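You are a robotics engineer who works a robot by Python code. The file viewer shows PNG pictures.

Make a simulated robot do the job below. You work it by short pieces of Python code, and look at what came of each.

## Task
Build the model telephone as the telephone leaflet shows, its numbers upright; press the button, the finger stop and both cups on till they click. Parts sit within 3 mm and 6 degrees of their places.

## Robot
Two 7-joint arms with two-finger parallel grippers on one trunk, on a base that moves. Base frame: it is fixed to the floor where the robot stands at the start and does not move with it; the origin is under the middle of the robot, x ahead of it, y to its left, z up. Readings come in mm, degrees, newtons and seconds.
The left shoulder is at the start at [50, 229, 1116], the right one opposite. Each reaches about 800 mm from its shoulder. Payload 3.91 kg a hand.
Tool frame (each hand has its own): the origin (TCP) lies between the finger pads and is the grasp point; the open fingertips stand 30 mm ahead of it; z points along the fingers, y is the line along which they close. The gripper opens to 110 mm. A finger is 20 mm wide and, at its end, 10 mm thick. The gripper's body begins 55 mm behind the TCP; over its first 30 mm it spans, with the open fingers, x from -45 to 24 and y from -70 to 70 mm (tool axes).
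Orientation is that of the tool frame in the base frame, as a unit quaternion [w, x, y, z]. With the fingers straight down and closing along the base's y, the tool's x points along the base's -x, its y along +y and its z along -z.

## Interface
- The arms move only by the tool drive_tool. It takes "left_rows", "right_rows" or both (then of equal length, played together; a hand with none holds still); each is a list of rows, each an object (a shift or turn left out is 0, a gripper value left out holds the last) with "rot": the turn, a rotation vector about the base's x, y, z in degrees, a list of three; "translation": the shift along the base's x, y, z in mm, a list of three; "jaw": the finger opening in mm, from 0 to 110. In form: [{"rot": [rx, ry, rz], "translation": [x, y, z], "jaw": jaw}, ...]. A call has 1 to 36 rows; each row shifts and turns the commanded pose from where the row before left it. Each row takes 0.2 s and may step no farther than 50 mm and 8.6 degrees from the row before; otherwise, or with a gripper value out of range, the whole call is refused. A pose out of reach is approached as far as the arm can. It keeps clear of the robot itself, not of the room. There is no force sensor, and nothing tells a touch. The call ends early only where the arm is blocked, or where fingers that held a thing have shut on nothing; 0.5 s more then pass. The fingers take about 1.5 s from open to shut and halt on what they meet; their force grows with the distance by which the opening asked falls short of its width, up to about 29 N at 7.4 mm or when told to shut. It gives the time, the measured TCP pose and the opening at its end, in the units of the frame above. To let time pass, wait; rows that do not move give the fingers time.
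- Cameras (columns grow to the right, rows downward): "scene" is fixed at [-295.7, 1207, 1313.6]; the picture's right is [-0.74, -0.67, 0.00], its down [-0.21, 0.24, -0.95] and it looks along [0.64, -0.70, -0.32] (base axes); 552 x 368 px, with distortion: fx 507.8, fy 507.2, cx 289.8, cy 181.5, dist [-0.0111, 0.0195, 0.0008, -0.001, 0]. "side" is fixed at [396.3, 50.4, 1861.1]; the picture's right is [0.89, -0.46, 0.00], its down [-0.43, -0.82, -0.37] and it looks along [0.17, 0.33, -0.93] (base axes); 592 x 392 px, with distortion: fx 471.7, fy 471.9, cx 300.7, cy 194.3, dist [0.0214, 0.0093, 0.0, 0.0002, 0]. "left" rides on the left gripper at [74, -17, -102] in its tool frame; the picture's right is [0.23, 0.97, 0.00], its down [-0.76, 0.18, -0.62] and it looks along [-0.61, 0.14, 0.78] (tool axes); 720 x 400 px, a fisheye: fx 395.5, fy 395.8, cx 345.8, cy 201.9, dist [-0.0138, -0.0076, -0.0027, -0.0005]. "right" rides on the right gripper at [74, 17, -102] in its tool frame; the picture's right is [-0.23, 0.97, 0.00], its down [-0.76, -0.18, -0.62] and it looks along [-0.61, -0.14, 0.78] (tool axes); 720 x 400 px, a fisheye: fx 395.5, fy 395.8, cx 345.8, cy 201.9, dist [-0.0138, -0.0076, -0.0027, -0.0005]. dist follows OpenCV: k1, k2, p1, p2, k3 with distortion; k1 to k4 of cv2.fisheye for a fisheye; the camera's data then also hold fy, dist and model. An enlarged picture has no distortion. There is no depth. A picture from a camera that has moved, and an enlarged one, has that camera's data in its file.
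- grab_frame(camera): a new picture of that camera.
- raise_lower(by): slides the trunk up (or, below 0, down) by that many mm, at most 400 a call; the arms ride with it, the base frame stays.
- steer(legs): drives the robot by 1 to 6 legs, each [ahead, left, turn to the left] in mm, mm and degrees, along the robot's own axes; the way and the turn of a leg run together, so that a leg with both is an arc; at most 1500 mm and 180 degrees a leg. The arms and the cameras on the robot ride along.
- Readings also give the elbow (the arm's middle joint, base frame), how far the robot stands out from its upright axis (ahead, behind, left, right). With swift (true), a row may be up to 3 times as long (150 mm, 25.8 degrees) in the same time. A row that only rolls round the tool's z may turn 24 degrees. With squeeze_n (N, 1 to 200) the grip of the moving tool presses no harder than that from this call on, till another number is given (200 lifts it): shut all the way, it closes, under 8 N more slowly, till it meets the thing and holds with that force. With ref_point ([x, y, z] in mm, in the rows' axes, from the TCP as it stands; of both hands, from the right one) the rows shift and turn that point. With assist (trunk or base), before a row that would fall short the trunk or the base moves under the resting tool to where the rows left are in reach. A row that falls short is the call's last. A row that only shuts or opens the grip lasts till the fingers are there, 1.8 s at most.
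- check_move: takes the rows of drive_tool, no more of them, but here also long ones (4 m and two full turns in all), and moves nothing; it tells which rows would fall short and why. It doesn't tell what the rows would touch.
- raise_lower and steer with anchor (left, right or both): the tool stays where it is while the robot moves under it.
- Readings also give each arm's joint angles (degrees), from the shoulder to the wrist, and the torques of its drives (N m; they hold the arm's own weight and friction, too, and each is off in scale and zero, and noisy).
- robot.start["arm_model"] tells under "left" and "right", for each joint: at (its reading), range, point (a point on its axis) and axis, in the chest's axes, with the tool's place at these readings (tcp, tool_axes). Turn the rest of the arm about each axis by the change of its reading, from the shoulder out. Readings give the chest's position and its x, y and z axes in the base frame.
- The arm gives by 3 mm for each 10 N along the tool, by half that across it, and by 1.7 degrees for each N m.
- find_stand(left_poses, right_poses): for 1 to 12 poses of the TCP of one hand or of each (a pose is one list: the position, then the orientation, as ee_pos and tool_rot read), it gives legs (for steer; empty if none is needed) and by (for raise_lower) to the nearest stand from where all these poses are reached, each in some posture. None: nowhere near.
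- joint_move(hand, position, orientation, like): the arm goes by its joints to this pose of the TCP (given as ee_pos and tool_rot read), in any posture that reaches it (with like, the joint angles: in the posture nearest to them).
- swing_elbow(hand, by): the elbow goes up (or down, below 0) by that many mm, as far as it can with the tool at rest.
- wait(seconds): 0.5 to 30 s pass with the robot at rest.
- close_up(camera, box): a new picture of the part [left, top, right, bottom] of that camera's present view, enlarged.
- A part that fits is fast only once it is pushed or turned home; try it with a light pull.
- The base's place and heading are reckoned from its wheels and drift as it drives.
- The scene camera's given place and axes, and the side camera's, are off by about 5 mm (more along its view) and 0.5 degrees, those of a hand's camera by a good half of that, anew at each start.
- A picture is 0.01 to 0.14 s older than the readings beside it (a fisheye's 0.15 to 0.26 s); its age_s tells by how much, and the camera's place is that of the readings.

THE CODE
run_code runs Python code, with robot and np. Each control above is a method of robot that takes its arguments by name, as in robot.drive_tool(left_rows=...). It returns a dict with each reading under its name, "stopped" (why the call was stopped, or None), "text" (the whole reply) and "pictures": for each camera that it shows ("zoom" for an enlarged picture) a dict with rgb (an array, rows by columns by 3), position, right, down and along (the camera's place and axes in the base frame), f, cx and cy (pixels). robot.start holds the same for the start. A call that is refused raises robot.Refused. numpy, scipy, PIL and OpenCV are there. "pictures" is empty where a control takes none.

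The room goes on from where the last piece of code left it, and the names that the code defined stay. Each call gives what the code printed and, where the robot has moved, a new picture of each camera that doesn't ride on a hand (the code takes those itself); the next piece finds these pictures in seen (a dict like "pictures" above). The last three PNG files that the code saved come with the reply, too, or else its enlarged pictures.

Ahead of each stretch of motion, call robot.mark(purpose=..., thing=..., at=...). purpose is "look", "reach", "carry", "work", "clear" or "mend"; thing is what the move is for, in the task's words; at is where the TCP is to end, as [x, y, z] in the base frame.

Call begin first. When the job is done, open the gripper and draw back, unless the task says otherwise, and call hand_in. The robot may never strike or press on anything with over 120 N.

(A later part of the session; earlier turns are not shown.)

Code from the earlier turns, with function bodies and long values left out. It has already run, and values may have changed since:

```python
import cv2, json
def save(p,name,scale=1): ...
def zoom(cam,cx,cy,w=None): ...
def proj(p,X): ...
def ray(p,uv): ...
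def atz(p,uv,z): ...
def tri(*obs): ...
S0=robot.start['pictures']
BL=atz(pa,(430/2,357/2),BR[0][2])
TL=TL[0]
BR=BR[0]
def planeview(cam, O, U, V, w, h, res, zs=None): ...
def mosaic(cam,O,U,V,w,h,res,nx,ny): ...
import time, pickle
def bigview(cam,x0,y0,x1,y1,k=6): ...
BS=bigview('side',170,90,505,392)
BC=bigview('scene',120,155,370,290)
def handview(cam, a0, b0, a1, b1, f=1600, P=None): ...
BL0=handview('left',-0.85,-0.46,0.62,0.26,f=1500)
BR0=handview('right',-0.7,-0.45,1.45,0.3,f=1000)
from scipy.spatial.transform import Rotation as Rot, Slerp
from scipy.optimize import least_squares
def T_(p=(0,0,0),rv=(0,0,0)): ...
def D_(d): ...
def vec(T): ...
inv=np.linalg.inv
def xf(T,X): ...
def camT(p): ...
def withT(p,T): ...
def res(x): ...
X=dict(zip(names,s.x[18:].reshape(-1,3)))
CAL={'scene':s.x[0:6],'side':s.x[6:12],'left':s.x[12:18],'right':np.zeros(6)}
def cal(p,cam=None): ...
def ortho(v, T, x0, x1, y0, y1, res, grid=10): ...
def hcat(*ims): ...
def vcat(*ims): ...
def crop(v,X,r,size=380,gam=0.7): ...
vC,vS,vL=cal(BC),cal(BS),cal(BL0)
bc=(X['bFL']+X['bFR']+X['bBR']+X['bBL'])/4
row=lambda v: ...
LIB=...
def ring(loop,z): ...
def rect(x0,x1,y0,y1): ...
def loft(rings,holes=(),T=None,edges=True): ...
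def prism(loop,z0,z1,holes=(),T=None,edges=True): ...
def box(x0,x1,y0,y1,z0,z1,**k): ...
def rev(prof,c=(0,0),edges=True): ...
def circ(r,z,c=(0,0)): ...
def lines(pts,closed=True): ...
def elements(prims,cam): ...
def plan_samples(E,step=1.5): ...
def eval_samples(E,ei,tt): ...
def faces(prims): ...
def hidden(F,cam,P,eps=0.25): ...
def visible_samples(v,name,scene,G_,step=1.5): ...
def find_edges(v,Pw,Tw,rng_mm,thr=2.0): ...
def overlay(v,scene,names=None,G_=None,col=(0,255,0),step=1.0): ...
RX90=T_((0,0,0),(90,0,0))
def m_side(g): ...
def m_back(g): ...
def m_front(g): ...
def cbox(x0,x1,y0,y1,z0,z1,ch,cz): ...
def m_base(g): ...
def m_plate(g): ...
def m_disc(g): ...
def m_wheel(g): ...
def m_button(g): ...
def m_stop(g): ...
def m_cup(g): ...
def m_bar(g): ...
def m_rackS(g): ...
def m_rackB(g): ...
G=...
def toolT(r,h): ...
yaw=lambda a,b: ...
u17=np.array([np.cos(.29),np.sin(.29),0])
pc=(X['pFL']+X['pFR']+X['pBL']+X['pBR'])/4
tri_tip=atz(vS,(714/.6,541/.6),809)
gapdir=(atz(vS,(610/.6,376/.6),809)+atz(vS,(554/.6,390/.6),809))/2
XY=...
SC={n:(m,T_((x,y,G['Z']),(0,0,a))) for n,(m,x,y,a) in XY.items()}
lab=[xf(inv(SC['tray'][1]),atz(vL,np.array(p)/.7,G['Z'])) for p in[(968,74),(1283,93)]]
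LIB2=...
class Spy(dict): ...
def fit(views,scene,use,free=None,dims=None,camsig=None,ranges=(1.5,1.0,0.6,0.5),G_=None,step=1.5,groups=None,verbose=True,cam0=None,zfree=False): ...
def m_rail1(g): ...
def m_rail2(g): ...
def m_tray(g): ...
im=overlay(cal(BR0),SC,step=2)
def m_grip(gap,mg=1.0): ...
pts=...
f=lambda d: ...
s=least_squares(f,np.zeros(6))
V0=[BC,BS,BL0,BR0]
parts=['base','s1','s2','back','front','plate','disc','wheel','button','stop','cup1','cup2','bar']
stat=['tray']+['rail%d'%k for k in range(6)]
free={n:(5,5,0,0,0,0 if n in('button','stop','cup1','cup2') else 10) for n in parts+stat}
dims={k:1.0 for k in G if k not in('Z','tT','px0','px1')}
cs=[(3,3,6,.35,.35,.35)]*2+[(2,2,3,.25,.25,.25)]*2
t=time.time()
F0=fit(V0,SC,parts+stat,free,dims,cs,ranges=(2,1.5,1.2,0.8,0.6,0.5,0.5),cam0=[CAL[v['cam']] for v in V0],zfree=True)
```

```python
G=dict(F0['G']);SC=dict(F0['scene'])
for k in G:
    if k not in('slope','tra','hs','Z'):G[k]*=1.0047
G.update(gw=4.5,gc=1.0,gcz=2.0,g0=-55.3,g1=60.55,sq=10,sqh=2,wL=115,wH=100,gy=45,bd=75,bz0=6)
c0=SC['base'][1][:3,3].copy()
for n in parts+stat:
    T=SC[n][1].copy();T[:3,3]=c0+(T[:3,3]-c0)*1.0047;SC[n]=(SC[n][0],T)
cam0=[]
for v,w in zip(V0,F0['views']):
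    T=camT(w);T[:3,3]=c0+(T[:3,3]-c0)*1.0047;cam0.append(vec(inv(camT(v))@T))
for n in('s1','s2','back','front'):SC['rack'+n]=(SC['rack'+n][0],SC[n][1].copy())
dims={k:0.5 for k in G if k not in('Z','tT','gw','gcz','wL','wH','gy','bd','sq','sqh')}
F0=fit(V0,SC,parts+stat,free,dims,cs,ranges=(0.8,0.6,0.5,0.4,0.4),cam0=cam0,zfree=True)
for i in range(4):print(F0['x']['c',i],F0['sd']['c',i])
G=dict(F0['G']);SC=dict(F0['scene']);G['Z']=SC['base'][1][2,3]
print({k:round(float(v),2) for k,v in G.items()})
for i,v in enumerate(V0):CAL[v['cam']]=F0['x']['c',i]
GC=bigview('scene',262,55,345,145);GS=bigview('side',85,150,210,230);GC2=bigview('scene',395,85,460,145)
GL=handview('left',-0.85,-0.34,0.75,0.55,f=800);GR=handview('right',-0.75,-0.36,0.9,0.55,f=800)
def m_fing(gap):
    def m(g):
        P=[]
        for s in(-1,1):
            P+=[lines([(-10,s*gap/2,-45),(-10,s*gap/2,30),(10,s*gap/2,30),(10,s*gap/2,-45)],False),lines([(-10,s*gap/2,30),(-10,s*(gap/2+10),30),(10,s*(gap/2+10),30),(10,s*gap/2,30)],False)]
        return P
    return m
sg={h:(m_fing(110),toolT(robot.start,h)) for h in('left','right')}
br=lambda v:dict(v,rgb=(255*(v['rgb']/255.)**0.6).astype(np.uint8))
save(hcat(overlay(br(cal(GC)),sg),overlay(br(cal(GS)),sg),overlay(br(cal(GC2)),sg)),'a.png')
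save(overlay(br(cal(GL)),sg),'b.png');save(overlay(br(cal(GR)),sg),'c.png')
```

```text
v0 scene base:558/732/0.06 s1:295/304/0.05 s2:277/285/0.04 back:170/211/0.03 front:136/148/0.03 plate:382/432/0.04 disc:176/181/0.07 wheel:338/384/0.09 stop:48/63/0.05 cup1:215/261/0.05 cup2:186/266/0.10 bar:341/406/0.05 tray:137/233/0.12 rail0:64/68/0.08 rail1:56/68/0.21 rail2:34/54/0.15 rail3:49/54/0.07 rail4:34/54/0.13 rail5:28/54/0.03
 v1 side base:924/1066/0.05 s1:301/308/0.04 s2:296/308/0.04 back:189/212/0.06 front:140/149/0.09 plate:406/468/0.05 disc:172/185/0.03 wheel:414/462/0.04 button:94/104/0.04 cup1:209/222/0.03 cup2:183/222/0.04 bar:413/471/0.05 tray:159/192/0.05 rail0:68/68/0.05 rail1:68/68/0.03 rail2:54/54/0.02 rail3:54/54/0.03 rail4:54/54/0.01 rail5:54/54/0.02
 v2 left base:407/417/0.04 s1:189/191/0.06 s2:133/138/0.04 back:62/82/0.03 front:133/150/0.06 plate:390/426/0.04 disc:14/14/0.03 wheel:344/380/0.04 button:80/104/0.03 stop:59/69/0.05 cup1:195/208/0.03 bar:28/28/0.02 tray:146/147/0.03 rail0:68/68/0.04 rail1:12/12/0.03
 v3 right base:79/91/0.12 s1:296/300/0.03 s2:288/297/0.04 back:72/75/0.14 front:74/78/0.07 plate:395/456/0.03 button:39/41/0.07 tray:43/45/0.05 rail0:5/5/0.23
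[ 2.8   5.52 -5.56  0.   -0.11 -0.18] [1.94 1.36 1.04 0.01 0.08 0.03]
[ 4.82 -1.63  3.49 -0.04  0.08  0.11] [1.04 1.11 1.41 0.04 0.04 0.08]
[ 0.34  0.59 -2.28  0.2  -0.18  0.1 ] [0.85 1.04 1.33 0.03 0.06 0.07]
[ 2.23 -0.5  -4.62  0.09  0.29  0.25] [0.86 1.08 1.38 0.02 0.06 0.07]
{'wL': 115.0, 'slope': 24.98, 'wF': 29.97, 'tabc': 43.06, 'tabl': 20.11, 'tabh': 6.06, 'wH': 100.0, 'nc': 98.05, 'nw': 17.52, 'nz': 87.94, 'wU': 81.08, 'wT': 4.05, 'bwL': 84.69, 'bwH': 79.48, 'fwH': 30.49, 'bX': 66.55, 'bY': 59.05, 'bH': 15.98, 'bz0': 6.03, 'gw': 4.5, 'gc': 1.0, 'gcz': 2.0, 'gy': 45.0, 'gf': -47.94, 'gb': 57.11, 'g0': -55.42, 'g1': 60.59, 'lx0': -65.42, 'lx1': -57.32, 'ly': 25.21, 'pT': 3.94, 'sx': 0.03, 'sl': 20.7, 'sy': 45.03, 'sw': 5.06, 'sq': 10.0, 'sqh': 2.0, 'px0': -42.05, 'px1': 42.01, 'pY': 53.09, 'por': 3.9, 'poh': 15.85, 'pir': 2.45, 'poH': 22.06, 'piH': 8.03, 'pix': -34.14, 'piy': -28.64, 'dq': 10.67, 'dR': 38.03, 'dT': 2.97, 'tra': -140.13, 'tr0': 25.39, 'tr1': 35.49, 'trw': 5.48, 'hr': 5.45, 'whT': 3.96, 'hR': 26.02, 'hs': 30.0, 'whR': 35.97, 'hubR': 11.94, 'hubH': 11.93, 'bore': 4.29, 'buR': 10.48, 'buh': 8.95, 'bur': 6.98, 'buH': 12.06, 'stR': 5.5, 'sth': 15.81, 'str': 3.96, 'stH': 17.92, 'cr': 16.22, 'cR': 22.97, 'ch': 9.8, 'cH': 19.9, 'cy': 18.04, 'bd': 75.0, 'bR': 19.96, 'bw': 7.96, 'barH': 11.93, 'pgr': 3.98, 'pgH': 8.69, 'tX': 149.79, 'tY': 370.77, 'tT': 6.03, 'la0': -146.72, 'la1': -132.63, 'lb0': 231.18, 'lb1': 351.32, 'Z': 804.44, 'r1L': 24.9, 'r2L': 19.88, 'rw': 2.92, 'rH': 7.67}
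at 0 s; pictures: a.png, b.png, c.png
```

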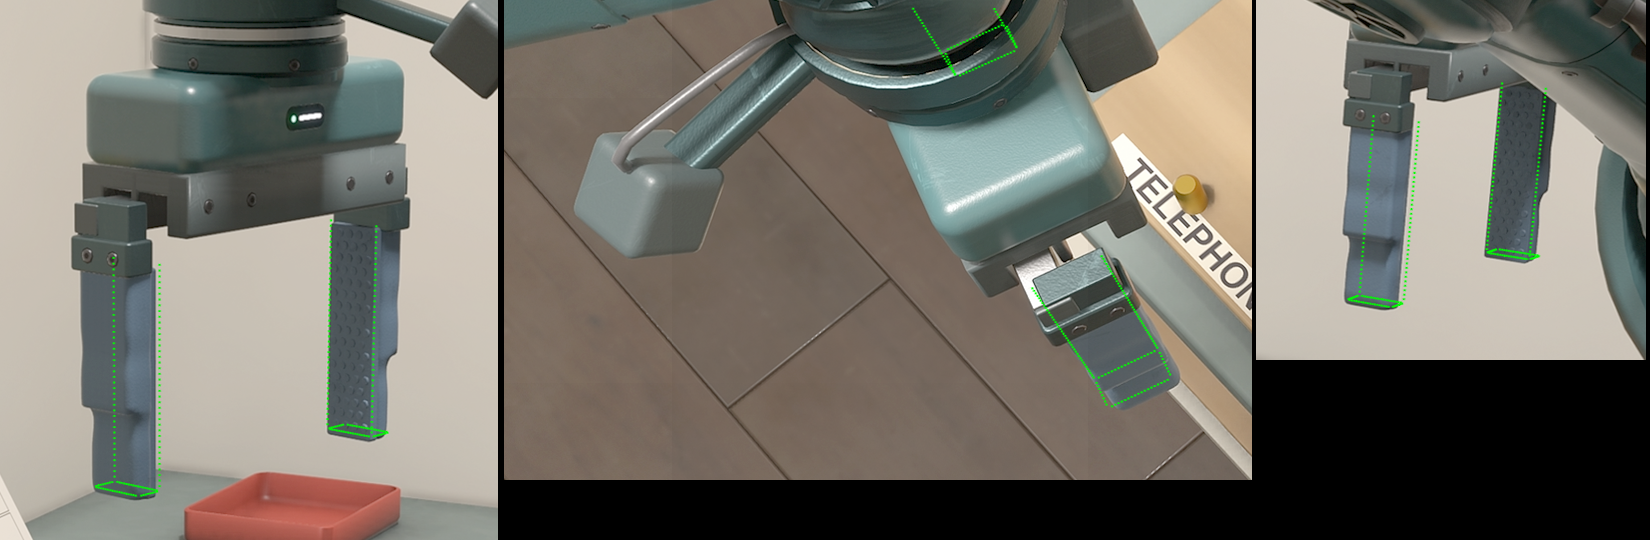

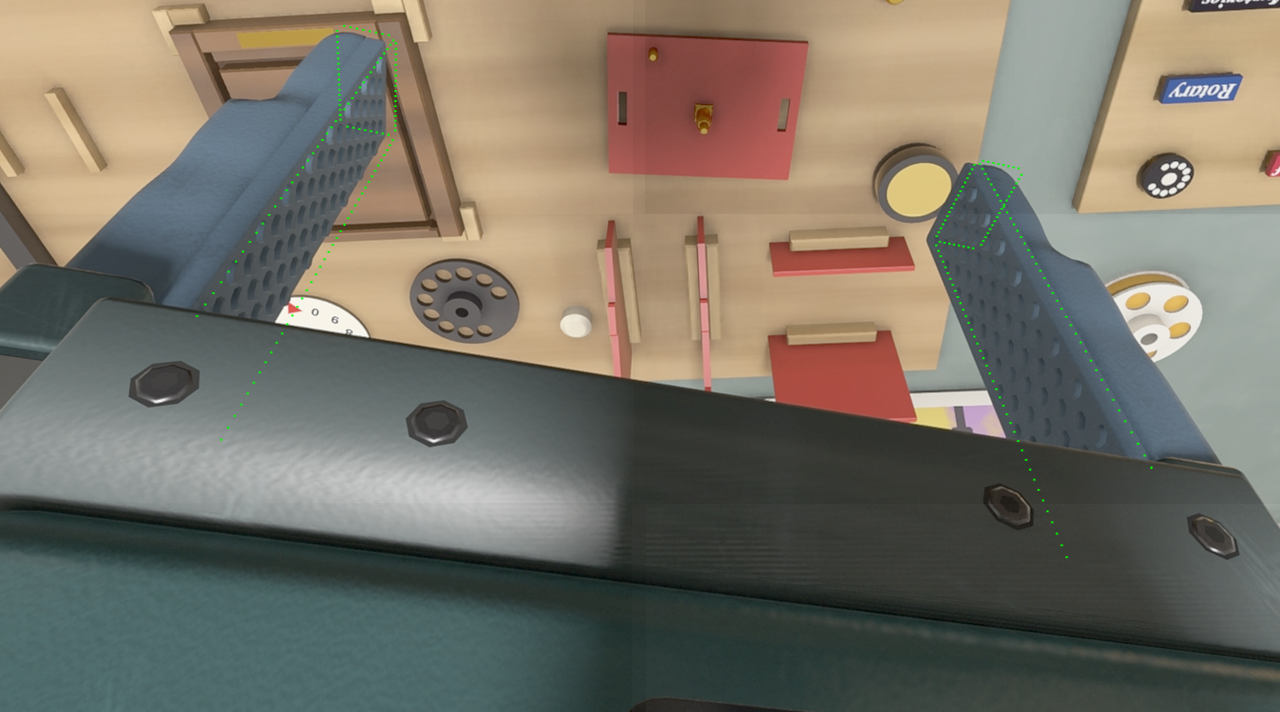

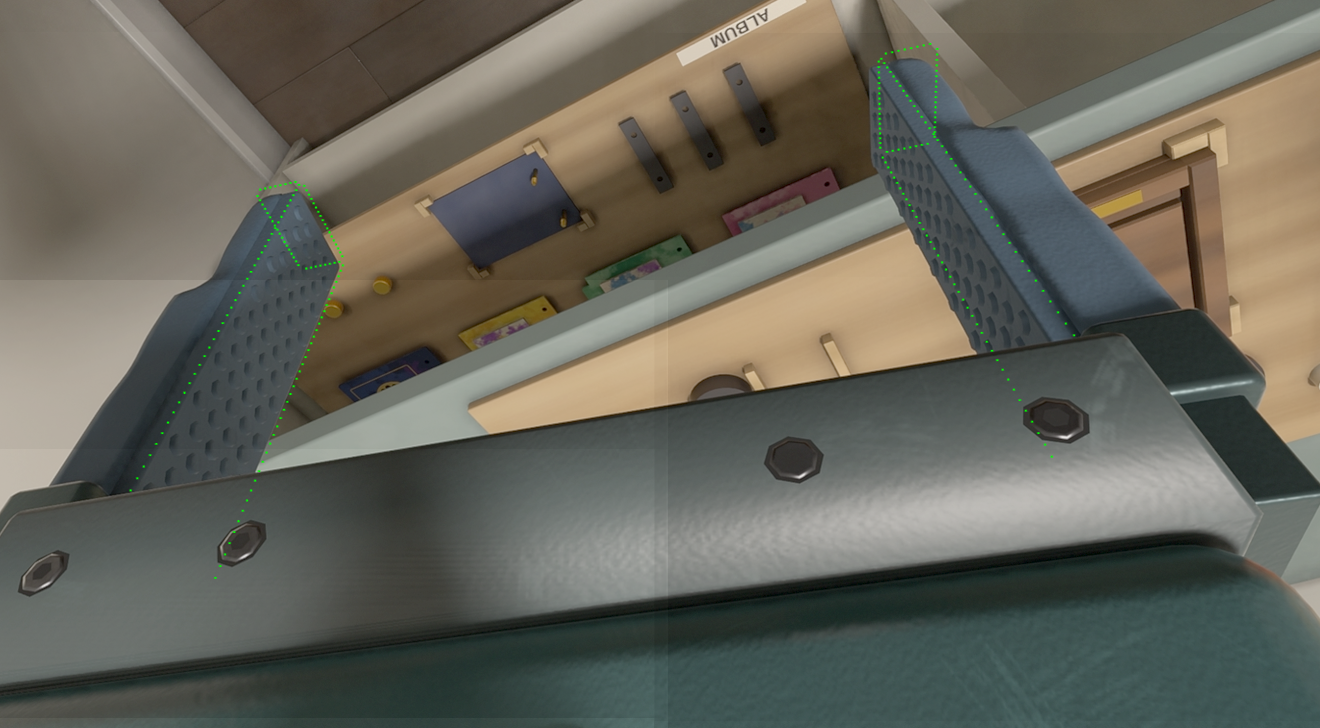

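```python
gC,gS,gC2,gL,gR=[cal(v) for v in(GC,GS,GC2,GL,GR)]
TL0,TR0=toolT(robot.start,'left'),toolT(robot.start,'right')
def f(x):
    sx,a,b,sz,pw,pz=x[12:];S=np.array([(sx,y,sz) for y in(-a,-b,b,a)])
    Tl,Tr=TL0@D_(x[:6]),TR0@D_(x[6:12])
    tips=np.array([(pw,-55,30),(-pw,-55,30),(pw,55,30),(-pw,55,30)])
    r=[(proj(gL,xf(Tl,S))-[(164,383),(436,423),(1008,506),(1213,536)]).ravel()/2,(proj(gC,xf(Tl,S))-[(388,177),(350,183),(252,199),(208,206)]).ravel(),
       (proj(gR,xf(Tr,S))-[(44,573),(241,543),(794,459),(1056,419)]).ravel()/2,(proj(gC2,xf(Tr,S[2:]))-[(230,69),(208,76)]).ravel()/1.5,
       (proj(gL,xf(Tl,tips))-[(385,44),(385,133),(969,165),(927,240)]).ravel()/3,(proj(gR,xf(Tr,tips))-[(298,194),(339,268),(870,70),(872,163)]).ravel()/3,
       (proj(gC,xf(Tl,tips[:2]))-[(371,441),(330,434)]).ravel()/1.5,(proj(gC2,xf(Tr,tips[:2]))-[(268,262),(231,258)]).ravel()/1.5,
       x[:12]/np.tile([3,3,3,.3,.3,.3],2)]
    return np.concatenate(r)
s=least_squares(f,np.r_[np.zeros(12),22,50,28,-64,9,30]);print(s.x,np.round(s.fun,1))
G.update(padw=10,padd=0,padc=1.0,rx=s.x[12]-.5,ry=60,rz0=-55,rz1=-73,scx=s.x[12],sca=s.x[13],scb=s.x[14],scz=s.x[15],scr=2.3)
def m_fing(gap):
    def m(g):
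        P=[box(-g['rx'],g['rx'],-g['ry'],g['ry'],g['rz1'],g['rz0'],edges=False),box(-22,22,-58,58,-110,-74,edges=False),rev([(36,-250),(36,-105)],edges=False)]
        P+=[lines([(g['rx'],-g['ry'],g['rz1']),(g['rx'],-g['ry'],g['rz0']),(g['rx'],g['ry'],g['rz0']),(g['rx'],g['ry'],g['rz1'])],False)]
        w=g['padw'];c=g['padc']
        for s in(-1,1):
            y=s*(gap/2+g['padd'])
            P+=[lines([(-w,y,-40),(-w,y,30-c),(-w+c,y,30),(w-c,y,30),(w,y,30-c),(w,y,-40)],False),box(-9.8,9.8,s*(gap/2+0.5),s*(gap/2+10),-55,29,edges=False),box(-12,12,s*(gap/2+1),s*(gap/2+15),-70,-44,edges=False)]
        return P
    return m
sg={'left':(m_fing(110),TL0@D_(s.x[:6])),'right':(m_fing(110),TR0@D_(s.x[6:12]))}
Fg=fit([gC,gS,gC2,gL,gR],sg,['left','right'],{h:(1,1,1,.2,.2,.2) for h in sg},dict(padw=.5,padd=.3,rx=1,ry=3,rz0=2),ranges=(1.5,1,0.6,0.4,0.3))
G=dict(Fg['G']);print({k:round(float(G[k]),2) for k in('padw','padd','rx','ry','rz0')})
HE={}
for h,T0,v in(('left',TL0,gL),('right',TR0,gR)):
    T=Fg['scene'][h][1];HE[h]=inv(T)@camT(v);print(h,vec(inv(T0)@T),Fg['sd']['p',h],HE[h][:3,3])
save(hcat(overlay(br(gC),Fg['scene']),overlay(br(gC2),Fg['scene'])),'a.png');save(overlay(br(gL),Fg['scene'])[:560],'b.png')
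```

```text
[ -1.18  -1.47   1.47  -0.05   0.11  -0.09  -2.13  -1.81   1.14  -0.09  -0.1   -0.11  22.63  46.02  25.26 -63.2    9.26  30.  ] [ 0.5  0.   0.2 -0.1 -0.1  0.3 -0.6  0.2  1.6 -0.2  0.7  0.  -0.6 -0.1  0.4 -0.3 -0.3 -0.5 -0.2 -0.4 -0.3 -0.1  0.1  0.1 -0.7 -0.5 -2.5 -1.2  1.5 -0.8  1.4
 -0.3 -1.7 -1.1 -0.6 -1.3  1.1 -0.8  0.7 -1.3 -1.1 -0.3 -0.9 -1.7 -1.1 -1.3 -1.1 -1.6 -0.  -1.3 -1.7 -2.8 -0.4 -0.5  0.5 -0.2  0.4 -0.3 -0.7 -0.6  0.4 -0.3
 -0.3 -0.4]
 v0 scene left:126/193/0.09
 v1 side left:22/34/0.11
 v2 scene right:109/192/0.15
 v3 left left:137/203/0.06
 v4 right right:139/213/0.08
{'padw': 9.81, 'padd': 0.27, 'rx': 21.72, 'ry': 61.49, 'rz0': -54.93}
left [-1.53 -1.    2.41  0.08 -0.11  0.13] [0.06 0.06 0.11 0.06 0.08 0.06] [  75.8   -18.03 -107.53]
right [-2.86 -2.74  2.83  0.1  -0.03  0.21] [0.08 0.06 0.13 0.07 0.09 0.08] [  78.54   21.74 -107.95]
at 0 s; pictures: a.png, b.png
```

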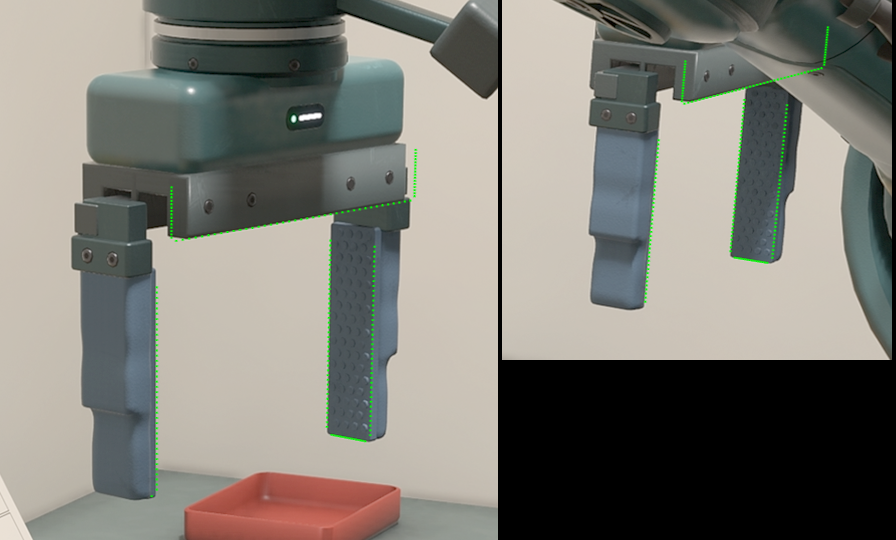

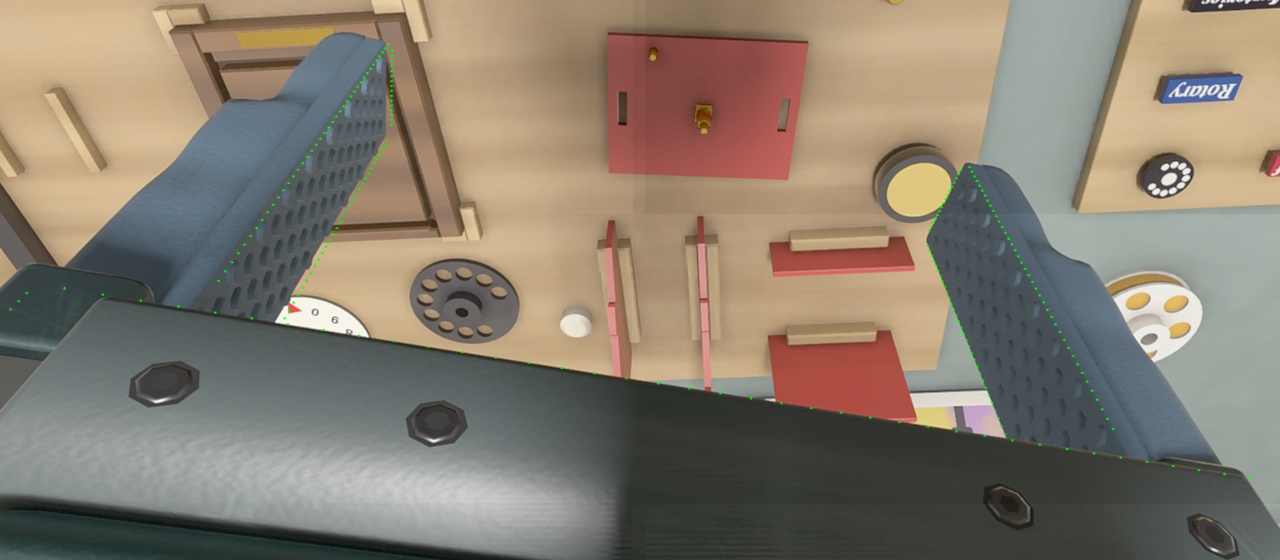

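```python
LIB2=LIB2.replace("        if s is not None: idx['c',i]=","        if isinstance(s,int): idx['c',i]=idx['c',s]\n        elif s is not None: idx['c',i]=")
open('lib2.py','w').write(LIB2);exec(LIB2)
def m_fing(gap,mg=0.):
    def m(g):
        P=[box(-g['rx'],g['rx'],-g['ry'],g['ry'],g['rz1'],g['rz0'],edges=False),box(-21,21,-54,54,-110,-74,edges=False),box(-45,-21,-25,25,-110,-60,edges=False),rev([(36,-250),(36,-125)],edges=False)]
        P+=[lines([(g['rx'],-g['ry'],g['rz1']),(g['rx'],-g['ry'],g['rz0']),(g['rx'],g['ry'],g['rz0']),(g['rx'],g['ry'],g['rz1'])],False)]
        w=g['padw'];c=g['padc'];a=np.arange(8)*np.pi/4
        for y in(-g['sca'],-g['scb'],g['scb'],g['sca']):P.append(lines(np.c_[0*a+g['rx']+.3,y+g['scr']*np.cos(a),g['scz']+g['scr']*np.sin(a)]))
        for s in(-1,1):
            y=s*(gap/2+g['padd'])
            P+=[lines([(-w,y,-40),(-w,y,30-c),(-w+c,y,30),(w-c,y,30),(w,y,30-c),(w,y,-40)],False),box(-9.6,9.6,y+s*.05,s*(gap/2+10),-55,29.5,edges=False),box(-10,10,y+s*3,s*(gap/2+15),-55,5,edges=False),box(-12,12,s*(gap/2+1),s*(gap/2+16),-70,-44,edges=False)]
        return P
    return m
G.update(ry=55,scr=2.4,rx=22,padd=0.2,padw=9.8)
SC['left']=(m_fing(110),TL0@D_(s.x[:6]));SC['right']=(m_fing(110),TR0@D_(s.x[6:12]))
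V1=V0+[GC,GS,GC2,GL,GR]
for v in V1[4:]:v['skip']=parts+stat
for v in V1[:2]:v['skip']=['left','right']
fr=dict(free,left=(2,2,2,.3,.3,.3),right=(2,2,2,.3,.3,.3))
F1=fit(V1,SC,parts+stat+['left','right'],fr,dict(padw=.5,padd=.3,rx=1,ry=3,rz0=2,sca=1,scb=1,scz=1,scr=.1),cs+[0,1,0,2,3],ranges=(1.5,1.2,1,0.8,0.6,0.5,0.4,0.3),cam0=[CAL[v['cam']] for v in V1],zfree=True)
G=dict(F1['G']);print({k:round(float(G[k]),2) for k in('padw','padd','rx','ry','rz0','sca','scb','scz','scr')})
for i in range(4):print(F1['x']['c',i],F1['sd']['c',i])
for h,T0,v in(('left',TL0,F1['views'][2]),('right',TR0,F1['views'][3])):
    T=F1['scene'][h][1];HE[h]=inv(T)@camT(v);print(h,vec(inv(T0)@T),HE[h][:3,3])
w=F1['views']
save(vcat(hcat(overlay(br(w[4]),F1['scene'],['left']),overlay(br(w[6]),F1['scene'],['right'])),overlay(br(w[7]),F1['scene'],['left'])[:560]),'a.png')
```

```text
v0 scene base:567/732/0.06 s1:295/304/0.05 s2:277/285/0.04 back:170/211/0.04 front:139/147/0.04 plate:383/432/0.04 disc:175/181/0.07 wheel:338/385/0.08 stop:48/63/0.04 cup1:214/261/0.05 cup2:187/266/0.10 bar:342/406/0.05 tray:137/233/0.12 rail0:64/68/0.09 rail1:59/68/0.21 rail2:34/54/0.16 rail3:49/54/0.07 rail4:34/54/0.14 rail5:28/54/0.04
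 v1 side base:919/1066/0.05 s1:301/308/0.04 s2:297/308/0.03 back:186/212/0.06 front:139/150/0.09 plate:403/468/0.05 disc:173/185/0.04 wheel:411/462/0.04 button:94/104/0.04 stop:56/69/0.09 cup1:209/222/0.03 cup2:183/222/0.04 bar:416/472/0.05 tray:184/218/0.06 rail0:68/68/0.04 rail1:68/68/0.04 rail2:54/54/0.01 rail3:54/54/0.02 rail4:54/54/0.01 rail5:54/54/0.02
 v2 left base:585/611/0.05 s1:217/220/0.06 s2:165/199/0.05 back:90/123/0.04 front:133/150/0.07 plate:390/426/0.05 disc:66/69/0.03 wheel:418/459/0.04 button:81/104/0.03 stop:58/69/0.05 cup1:194/202/0.02 bar:38/44/0.03 tray:152/153/0.04 rail0:68/68/0.05 rail1:12/12/0.02 left:222/222/0.04
 v3 right base:262/295/0.15 s1:297/301/0.03 s2:288/297/0.04 back:73/76/0.14 front:74/79/0.11 plate:394/456/0.03 button:88/98/0.07 bar:54/63/0.08 tray:47/52/0.07 rail0:42/43/0.07 rail1:23/23/0.05 right:212/229/0.07
 v4 scene left:206/222/0.08
 v5 side left:6/33/0.42
 v6 scene right:163/222/0.09
 v7 left left:241/244/0.04
 v8 right right:237/246/0.10
{'padw': 9.85, 'padd': 0.9, 'rx': 22.66, 'ry': 55.29, 'rz0': -55.54, 'sca': 46.06, 'scb': 25.2, 'scz': -64.2, 'scr': 2.49}
[ 3.12  4.62 -5.55  0.   -0.11 -0.17] [1.74 0.97 0.81 0.01 0.08 0.03]
[ 5.16 -2.52  2.63 -0.09  0.07  0.13] [0.85 0.85 0.99 0.02 0.03 0.07]
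[ 0.13  0.9  -2.83  0.2  -0.21  0.1 ] [0.73 0.81 0.96 0.01 0.05 0.06]
[ 1.89 -0.58 -4.97  0.06  0.29  0.3 ] [0.74 0.85 0.99 0.01 0.05 0.06]
left [-1.92 -1.82  1.85 -0.01 -0.2  -0.13] [  76.16  -16.91 -107.74]
right [-2.34 -2.17  2.17  0.04  0.02  0.05] [  78.4    21.24 -107.42]
at 0 s; pictures: a.png
```

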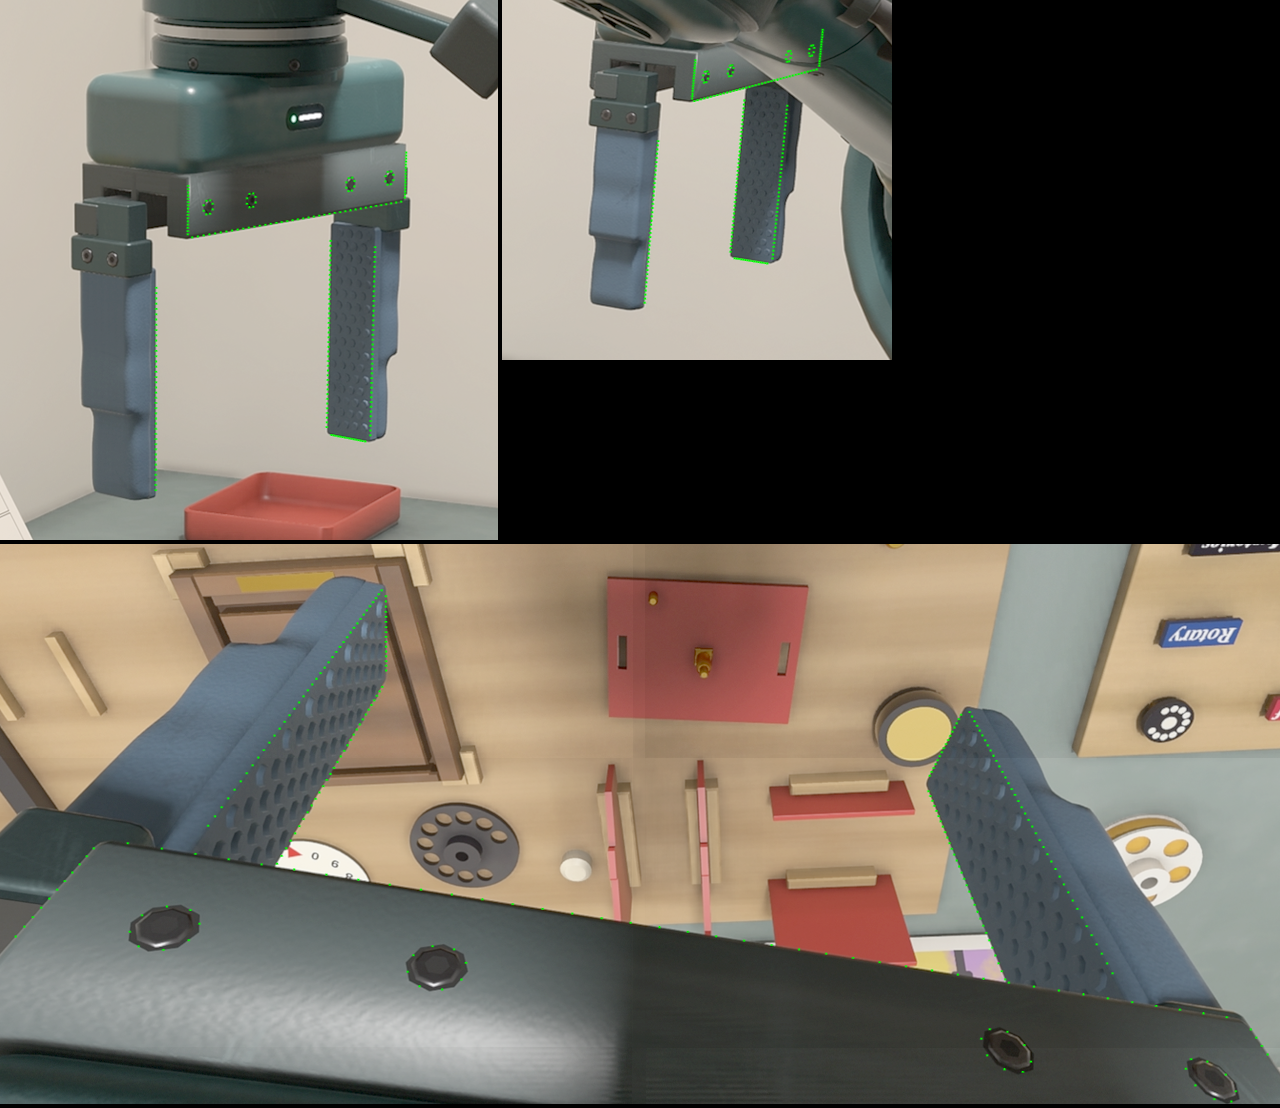

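```python
sh=T_((-2.1,2.0,2.0))
SC={n:(m,sh@T) for n,(m,T) in F1['scene'].items()};G['Z']=SC['base'][1][2,3];print(G['Z'])
CAMT={'scene':sh@camT(F1['views'][0]),'side':sh@camT(F1['views'][1])}
def cal(p,cam=None):
    cam=cam or p['cam'];q=withT(p,CAMT[cam]);q['cam']=cam;return q
vC,vS=cal(BC),cal(BS)
vL0=withT(BL0,sh@camT(F1['views'][2]))
YAW=vec(SC['base'][1])[5];TU=T_((0,0,0),(0,0,YAW))
for n in parts+['tray']:print(n,vec(inv(TU)@SC[n][1]))
za=cal(zoom('side',150,290,300),'side');zb=cal(zoom('scene',410,275,280),'scene')
save(hcat(br(za)['rgb'],br(zb)['rgb']),'a.png',1.4)
print('table edge',[xf(inv(TU),atz(vS,np.array(p)/.6,G['Z']-6)) for p in[(437,778),(690,1050)]])
pl=[xf(inv(TU),tri((cal(S0['side'],'side'),a),(cal(S0['scene'],'scene'),b))[0]) for a,b in[((241,62),(70,278)),((366,27),(118,131))]];print('poster',pl,xf(inv(TU),atz(vS,np.array((541,154))/.6,G['Z']-5)))
print('leaflet',xf(inv(TU),[TL,BL,BR]))
```

```text
807.203521457003
base [597.63 121.8  807.2    0.     0.     0.  ]
s1 [725.19 326.96 807.2    0.     0.     0.01]
s2 [725.22 271.95 807.2    0.     0.     0.02]
back [772.9  412.12 807.2    0.     0.     0.  ]
front [692.72 412.02 807.2    0.     0.     0.05]
plate [595.78 331.52 807.2    0.     0.    -5.84]
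disc [754.51  55.75 807.2    0.     0.   -29.57]
wheel [ 728.19  166.96  807.2    -0.     -0.   -116.46]
button [746.94 239.65 807.2    0.     0.   -16.13]
stop [531.09 428.37 807.2    0.     0.   -16.13]
cup1 [643.91 453.03 807.2    0.     0.   -16.13]
cup2 [ 658.11 -183.12  807.2     0.      0.    -16.13]
bar [656.23 -98.34 807.2    0.     0.     0.72]
tray [662.27 120.8  807.2    0.     0.     0.01]
table edge [array([490.53,  64.06, 801.2 ]), array([ 489.94, -150.35,  801.2 ])]
poster [array([837.87, 629.99, 803.89]), array([ 973.89,  341.87, 1044.05])] [841.46 328.37 802.2 ]
leaflet [[ 983.18  152.51 1067.7 ]
 [ 832.92  152.66  807.2 ]
 [ 835.18 -266.82  807.2 ]]
at 0 s; pictures: a.png
```

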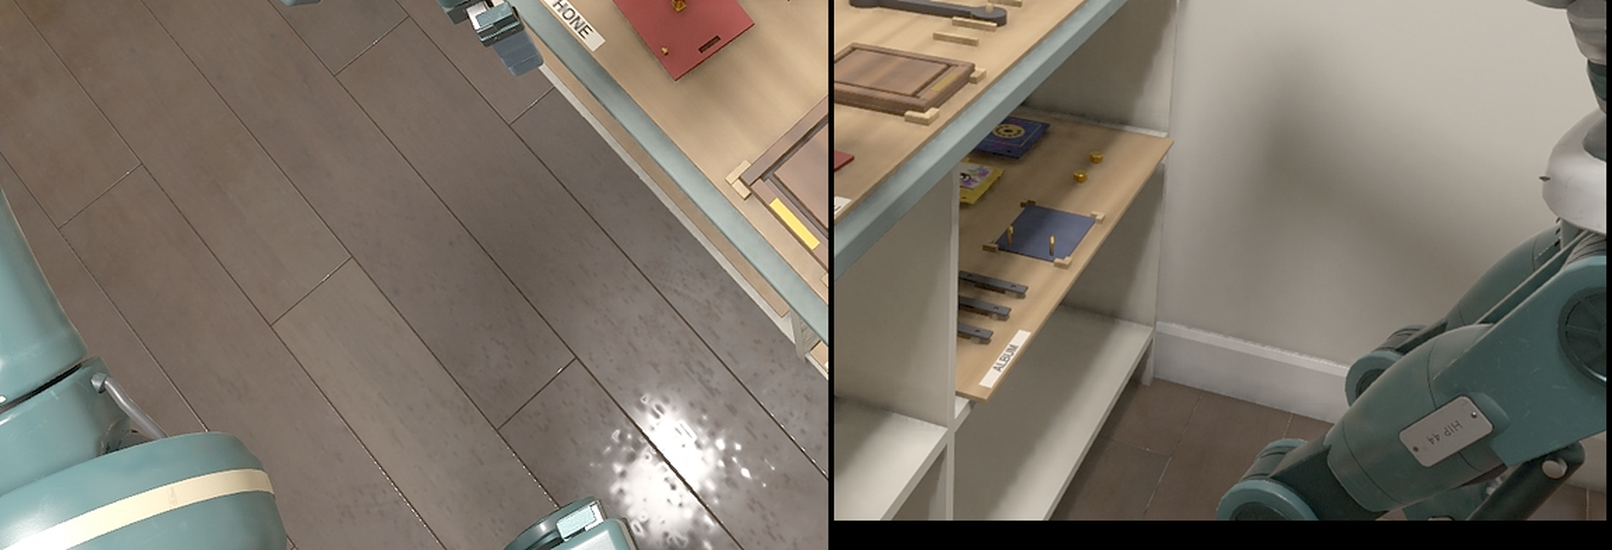

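```python
k1=np.array([(1262-834)/1.4,470/1.4]);k2=np.array([(1378-834)/1.4,365/1.4])
s=least_squares(lambda x:np.r_[proj(zb,[x[0],x[1],x[2]])[0]-k1,proj(zb,[x[0],-x[1],x[2]])[0]-k2],[200,100,500]);print('knee',s.x,s.fun)
v=ray(zb,[(1217-834)/1.4,512/1.4])
for y in(120,150,180,210):print(y,zb['position']+v*(y-zb['position'][1])/v[1])
gRw=withT(GR,sh@camT(F1['views'][3]))
print('album tray corner',xf(inv(TU),tri((zb,((988-834)/1.4,400/1.4)),(cal(S0['side'],'side'),(170+455/3.6,90+808/3.6)))[0]))
AM=robot.start['arm_model']
def fk(h,q):
    m=AM[h];R=np.eye(3);t=np.zeros(3);pts=[];axs=[]
    for j in range(7):
        p=np.array(m['point'][j]);a=np.array(m['axis'][j]);a=a/np.linalg.norm(a)
        pts.append(R@p+t);axs.append(R@a);th=np.radians(q[j]-m['at'][j])
        K=np.array([[0,-a[2],a[1]],[a[2],0,-a[0]],[-a[1],a[0],0]]);Rj=np.eye(3)+np.sin(th)*K+(1-np.cos(th))*K@K
        t=R@(p-Rj@p)+t;R=R@Rj
    T=np.eye(4);T[:3,:3]=R@np.array(m['tool_axes']).T;T[:3,3]=R@np.array(m['tcp'])+t
    return T,np.array(pts),np.array(axs)
for q4 in(2,10,20,30,40,50,60):
    q=np.array(AM['left']['at']);q[3]=q4;_,p,_=fk('left',q);print(q4,np.linalg.norm(p[5]-p[1]))
DOWN=np.eye(4);DOWN[:3,:3]=np.diag([-1,1,-1.])
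def pose7(T):
    q=Rot.from_matrix(T[:3,:3]).as_quat();return [float(a) for a in np.r_[T[:3,3],q[[3,0,1,2]]]]
PL=[SC['s1'][1]@T_((8,0,70))@DOWN,SC['back'][1]@T_((0,0,90),(0,0,-90))@DOWN,SC['wheel'][1]@T_((0,0,35),(0,0,116))@DOWN,SC['button'][1]@T_((0,0,33))@DOWN,SC['stop'][1]@T_((0,0,40))@DOWN]
PR=[SC['disc'][1]@T_((0,0,31))@DOWN,SC['cup2'][1]@T_((0,0,40))@DOWN,SC['bar'][1]@T_((75,0,60))@DOWN]
print(robot.find_stand(left_poses=[pose7(T) for T in PL],right_poses=[pose7(T) for T in PR])['text'])
print(robot.find_stand(left_poses=[pose7(T) for T in PL+PR[:1]],right_poses=[pose7(T) for T in PR[1:]])['text'])
```

```text
knee [188.81 126.75 456.72] [ 1.26  1.3  -1.42 -1.47]
120 [236.74 120.   380.42]
150 [221.87 150.   406.04]
180 [207.   180.   431.67]
210 [192.12 210.   457.29]
album tray corner [508.24  75.65 454.44]
2 610.6618105705084
10 611.2230774665582
20 607.7392780255944
30 599.6314719070501
40 586.9614163350587
50 569.8256251192599
60 548.3546424391186
legs: [[150.0, 150.0, 0.0], [0.0, 0.0, 15.0]]
by: -100.0
legs: [[150.0, 150.0, 0.0]]
by: -100.0
at 0 s; pictures: scene, side
```

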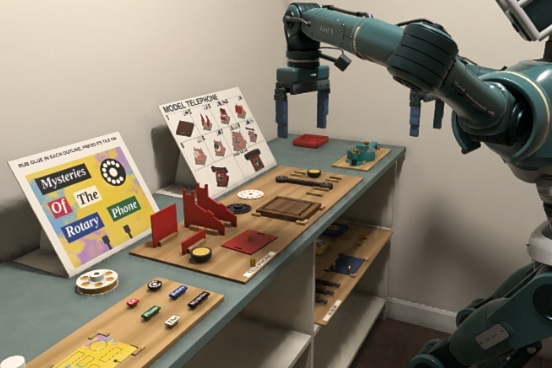

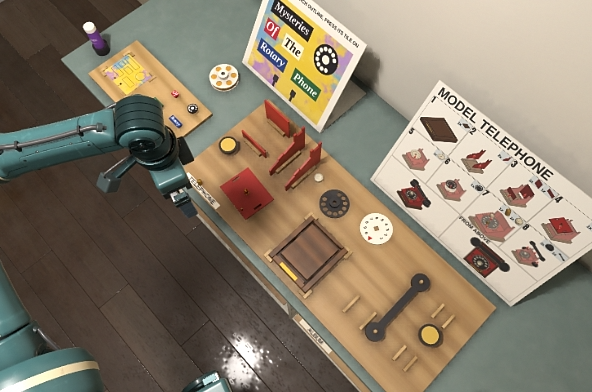

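```python
za=cal(zoom('side',130,310,260),'side');im=(255*(za['rgb']/255.)**0.5).astype(np.uint8)
for z,col in((0,(255,0,0)),(200,(0,255,0))):
    a=np.radians(np.arange(-40,120,3))
    for u in proj(za,np.c_[295*np.cos(a),295*np.sin(a),0*a+z]):cv2.circle(im,(int(u[0]),int(u[1])),1,col,-1)
    for u in proj(za,[(295,y,z) for y in range(-100,296,20)]):cv2.circle(im,(int(u[0]),int(u[1])),2,col,1)
save(im,'a.png',1.6)
# shelf front at floor and lower shelf
print(xf(inv(TU),atz(zb,((1152-834)/1.4,384/1.4),0)))
```

```text
[ 520.12 -706.9     0.  ]
at 0 s; pictures: a.png
```

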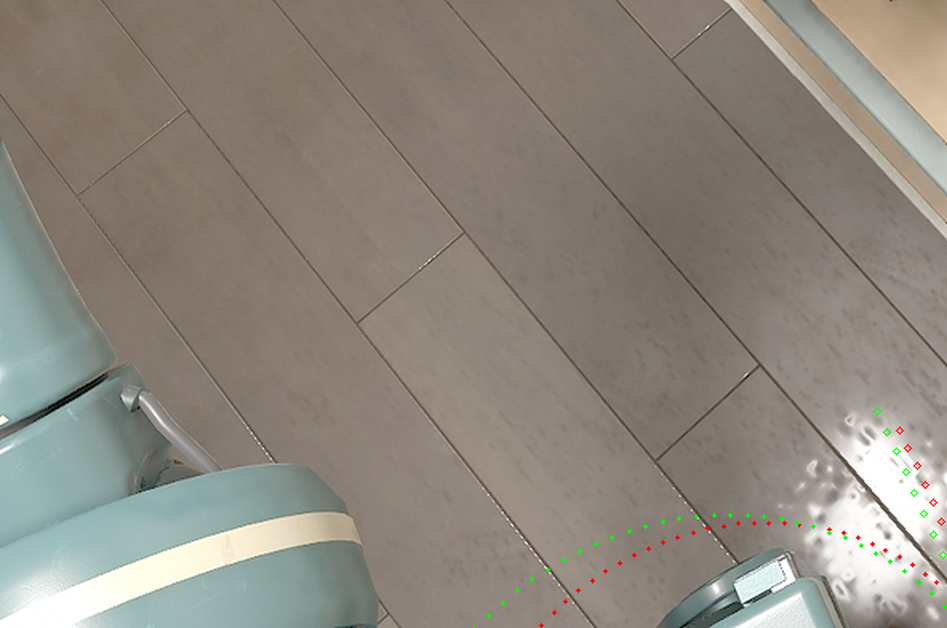

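```python
LIB3=r'''
def interp(A,B,s):
    T=np.eye(4);T[:3,3]=A[:3,3]+(B[:3,3]-A[:3,3])*s
    T[:3,:3]=Rot.from_rotvec(Rot.from_matrix(B[:3,:3]@A[:3,:3].T).as_rotvec()*s).as_matrix()@A[:3,:3];return T
def ang(A,B): return np.degrees(Rot.from_matrix(B[:3,:3]@A[:3,:3].T).magnitude())
def dense(T0,way):
    """way: [(T, speed, blend)] -> poses, speed limits"""
    Ts=[T0]+[w[0] for w in way];out=[T0];vl=[way[0][1]];s0=0
    Ls=[max(np.linalg.norm(b[:3,3]-a[:3,3]),ang(a,b)*1.0,1e-6) for a,b in zip(Ts,Ts[1:])]
    for i,w in enumerate(way):
        b=w[2] if len(w)>2 and i<len(way)-1 else 0
        s1=max(1-b/Ls[i],s0) if i==0 else max(1-min(b/Ls[i],0.5),s0)
        for s in np.linspace(s0,s1,40)[1:]:out.append(interp(Ts[i],Ts[i+1],s));vl.append(w[1])
        s0=0
        if b:
            s0=min(b/Ls[i+1],0.5 if i<len(way)-2 else 0.9)
            A=interp(Ts[i],Ts[i+1],s1);B=interp(Ts[i+1],Ts[i+2],s0)
            for s in np.linspace(0,1,25)[1:]:
                out.append(interp(interp(A,Ts[i+1],s),interp(Ts[i+1],B,s),s));vl.append(w[1]+(way[i+1][1]-w[1])*s)
    return out,np.array(vl,float)
def timed(T0,way,acc=450,wmax=40):
    P,vl=dense(T0,way)
    dl=np.array([np.linalg.norm(b[:3,3]-a[:3,3]) for a,b in zip(P,P[1:])]);da=np.array([ang(a,b) for a,b in zip(P,P[1:])])
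    ds=np.maximum(np.maximum(dl,da*vl[1:]/wmax),1e-7);v=vl.copy();v[0]=min(v[0],15);v[-1]=min(v[-1],8)
    for i in range(1,len(v)):v[i]=min(v[i],np.sqrt(v[i-1]**2+2*acc*ds[i-1]))
    for i in range(len(v)-2,-1,-1):v[i]=min(v[i],np.sqrt(v[i+1]**2+2*acc*0.7*ds[i]))
    return P,np.r_[0,np.cumsum(2*ds/(v[1:]+v[:-1]))]
def resample(P,t,n):
    out=[]
    for x in np.linspace(0,t[-1],n+1):
        i=min(max(np.searchsorted(t,x)-1,0),len(P)-2);out.append(interp(P[i],P[i+1],(x-t[i])/(t[i+1]-t[i])))
    return out
def torows(Ps):
    R=OFF[:3,:3].T
    return [dict(translation=[float(x) for x in R@(b[:3,3]-a[:3,3])],rot=[float(x) for x in R@Rot.from_matrix(b[:3,:3]@a[:3,:3].T).as_rotvec(degrees=True)]) for a,b in zip(Ps,Ps[1:])]
def plan(jaw=None,jaw_row=0,**ways):
    tp={h:timed(EST[h],w) for h,w in ways.items()};n=max(1,int(np.ceil(max(t[-1] for P,t in tp.values())/0.2)))
    Ps={h:resample(P,t,n) for h,(P,t) in tp.items()};rows={h:torows(P) for h,P in Ps.items()}
    for h,j in (jaw or {}).items():rows[h][min(jaw_row,n-1)]['jaw']=float(j)
    return rows,Ps
def U(T):
    T=inv(TU)@T;return np.r_[T[:3,3],Rot.from_matrix(T[:3,:3]@DOWN[:3,:3]).as_rotvec(degrees=True)]
def report(r,hands):
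    for h in hands:
        Tr=OFF@toolT(r,h)
        print(h,'t=%.1f'%r['clock'],'read(uv)',U(Tr),'read-aim(tool)',vec(inv(EST[h])@Tr),'gap',r[h+'_finger_gap'],'q',np.round(r[h+'_joint angles']),'stopped:',r['stopped'])
def go(jaw=None,jaw_row=0,kw=None,**ways):
    global LAST
    rows,Ps=plan(jaw,jaw_row,**ways);n=len(next(iter(rows.values())))
    for a in range(0,n,36):
        r=robot.drive_tool(**{h+'_rows':x[a:a+36] for h,x in rows.items()},**(kw or {}));LAST=r;LOG.append({k:v for k,v in r.items() if k!='pictures'})
        for h in rows:EST[h]=Ps[h][min(a+36,n)]
        if r['stopped']:print(r['text']);break
    print('rows',n);report(r,rows);sync()
    if r['stopped']:raise RuntimeError('stopped')
    return r
def grip(h,j,**kw):
    global LAST
    r=robot.drive_tool(**{h+'_rows':[dict(jaw=float(j))]},**kw);LAST=r;LOG.append({k:v for k,v in r.items() if k!='pictures'});report(r,[h]);sync();return r
def check(**ways):
    rows={}
    for h,w in ways.items():rows[h+'_rows']=torows([EST[h]]+[x[0] if isinstance(x,tuple) else x for x in w])
    r=robot.check_move(**rows);print(r['text']);return r
def sync():
    for h in('left','right'):
        SC[h]=(m_fing(LAST[h+'_finger_gap']),EST[h].copy())
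    for n,(h,T) in HELD.items():SC[n]=(SC[n][0],EST[h]@T)
def hold(n,h): HELD[n]=(h,inv(EST[h])@SC[n][1])
def mark(p,thing,T): robot.mark(purpose=p,thing=thing,at=[round(float(x),1) for x in (inv(OFF)@T)[:3,3]])
def up(T,d): return T_((0,0,d))@T
def UV(u,v,z,rv=(0,0,0)): return TU@T_((u,v,z),rv)@DOWN
def coarse(v,scene,names,R_mm):
    Pw=[];Tw=[]
    for n in names:
        m,T=scene[n];ei,tt=visible_samples(v,n,scene,G,3.0)
        if len(ei):P,Tn=eval_samples(elements(m(G),xf(inv(T),v['position'])),ei,tt);Pw.append(xf(T,P));Tw.append(Tn@T[:3,:3].T)
    if not Pw:return np.zeros(3)
    Pw=np.vstack(Pw);Tw=np.vstack(Tw);uv=proj(v,Pw);t=proj(v,Pw+.2*Tw)-uv;t/=np.linalg.norm(t,axis=1,keepdims=True)+1e-9;n=np.c_[-t[:,1],t[:,0]]
    ppm=v['f']/np.median((Pw-v['position'])@v['along']);st=0.35;sg=max(1,ppm*st*0.8)
    fl=cv2.GaussianBlur((255*(v['rgb']/255.)**0.7).astype(np.float32),(0,0),sg)
    d=(Pw-v['position']).mean(0);d/=np.linalg.norm(d);e1=np.cross(v['down'],d);e1/=np.linalg.norm(e1);e2=np.cross(d,e1)
    best=(-1,None)
    for a in np.arange(-R_mm,R_mm+.01,st):
        for b in np.arange(-R_mm,R_mm+.01,st):
            q=proj(v,Pw+a*e1+b*e2);q=np.stack([q+n*sg,q-n*sg]).astype(np.float32)
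            c=cv2.remap(fl,q[...,0],q[...,1],cv2.INTER_LINEAR,borderMode=cv2.BORDER_REPLICATE);s=(np.linalg.norm(c[0]-c[1],axis=1)**0.8).mean()
            if s>best[0]:best=(s,a*e1+b*e2)
    return best[1]
def fixedview(cam,X,w=98,h=98):
    P=cal(S0[cam],cam);c=proj(P,X)[0];H,W=P['rgb'].shape[:2]
    x0=int(min(max(c[0]-w/2,1),W-w-1));y0=int(min(max(c[1]-h/2,1),H-h-1))
    return cal(bigview(cam,x0,y0,x0+w,y0+h))
def hview(h,f=1200):
    v=handview(h,-0.82,-0.5,0.82,0.36,f=f);return withT(v,EST[h]@HE[h])
'''
open('lib3.py','w').write(LIB3);exec(LIB3)
OFF=np.eye(4);HELD={};LOG=[];LAST=robot.start
tgt=xf(TU,[180,102,0])[:2]-np.array([1.8,-1.0]);th=np.radians(YAW)
Vm=np.array([[np.sin(th),-(1-np.cos(th))],[1-np.cos(th),np.sin(th)]])/th;leg=np.linalg.solve(Vm,tgt);print(leg)
GS2=SC['s2'][1]@T_((8.5,0,68))@DOWN
mark('reach','side wall of the telephone',T_(np.r_[tgt,0],(0,0,YAW))@TL0)
r=robot.steer(legs=[[float(leg[0]),float(leg[1]),float(YAW)]]);LAST=r;print(r['text'])
```

```text
[162.81 127.9 ]
clock: 1.9
left_ee_pos: [357.5, 675.2, 1110.1]
left_tool_rot: [0.0, -0.143, 0.99, -0.001]
left_finger_gap: 110.0
left_joint angles: [-0.1, 114.3, 14.4, 101.6, 117.0, -97.9, 16.7]
left_joint torques: [6.39, 9.6, 5.15, -1.5, -0.16, 0.21, 0.09]
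left_elbow: [62.5, 658.5, 1248.0]
right_ee_pos: [397.7, 279.0, 1055.0]
right_tool_rot: [0.0, -0.144, 0.99, 0.0]
right_finger_gap: 109.9
right_joint angles: [94.4, 2.2, -69.1, 108.8, -78.5, 108.3, -70.7]
right_joint torques: [10.28, 0.99, 6.22, 0.71, -0.11, 0.04, 0.05]
right_elbow: [546.0, 40.5, 1147.6]
trunk travel left (down, up): [-336.0, 167.0]
robot x, y, heading: [142.1, 153.4, 16.6]
stands out: [418.0, 295.0, 576.0, 295.0]
chest position: [139.4, 150.6, 1115.9]
chest axes: [[0.9587, 0.2844, 0.0006], [-0.2844, 0.9587, 0.0006], [-0.0004, -0.0007, 1.0]]
at 2 s; pictures: scene, side
```

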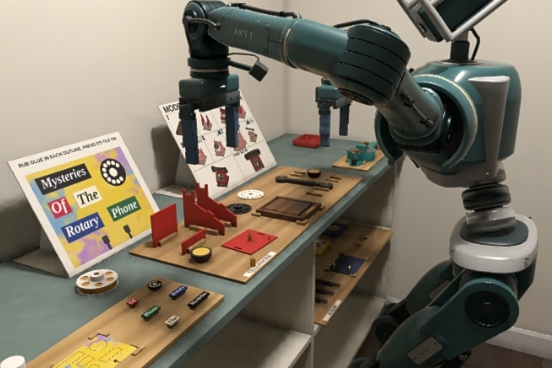

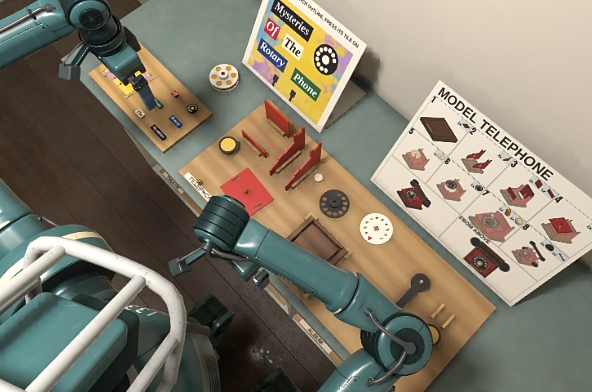

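```python
EST={h:OFF@toolT(LAST,h) for h in('left','right')};sync()
def settool(h,T):
    EST[h]=T;sync()
def locate(h,v=None,R=0,use=None,show=None,verbose=True):
    if v is None:v=hview(h)
    v=withT(v,EST[h]@HE[h]);T0=EST[h].copy()
    use=use or [n for n in parts+stat if n not in HELD]
    if R:
        d=coarse(v,SC,use,R);settool(h,T_(-d)@EST[h]);v=withT(v,EST[h]@HE[h])
    F=fit([v],SC,use,camsig=[(3,3,3,.6,.6,.6)],ranges=(1.5,1.2,0.8,0.6,0.4,0.3),verbose=verbose,step=2)
    v=F['views'][0];settool(h,camT(v)@inv(HE[h]))
    print(h,'true(uv)',U(EST[h]),'true-aim(tool)',vec(inv(T0)@EST[h]),'true-read',vec(inv(OFF@toolT(LAST,h))@EST[h]),'sd',F['sd']['c',0])
    OBS.append((h,toolT(LAST,h),EST[h].copy(),T0,np.array(LAST[h+'_joint angles'])))
    if show:save(overlay(br(v),SC,parts,step=2),show,0.55)
    return v
OBS=[]
vl=locate('left',R=10,show='a.png');vr=locate('right',R=10,show='b.png')
```

```text
v0 left s1:97/106/0.05 s2:174/189/0.03 back:99/137/0.14 front:49/69/0.07 plate:195/208/0.04 button:9/14/0.21 cup1:159/170/0.03 tray:33/37/0.22
left true(uv) [ 533.44  553.11 1107.43   -0.15   -0.06    0.56] true-aim(tool) [-2.49  3.77  2.66  0.03 -0.08 -0.25] true-read [-2.49  3.77  2.66  0.03 -0.08 -0.25] sd [0.25 0.36 0.19 0.04 0.03 0.02]
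 v0 right base:769/950/0.09 s2:69/75/0.04 front:52/52/0.05 plate:204/212/0.03 disc:99/102/0.05 wheel:286/318/0.05 button:32/33/0.05 stop:10/10/0.16 cup1:87/95/0.05 cup2:72/84/0.06 bar:151/212/0.06 tray:81/95/0.01 rail1:22/22/0.07 rail4:42/42/0.03 rail5:42/42/0.05
right true(uv) [ 462.75  162.44 1054.36   -0.19    0.26    0.49] true-aim(tool) [-3.24  4.86  0.64  0.19  0.26 -0.07] true-read [-3.24  4.86  0.64  0.19  0.26 -0.07] sd [0.07 0.12 0.03 0.02 0.01 0.  ]
at 2 s; pictures: a.png, b.png
```

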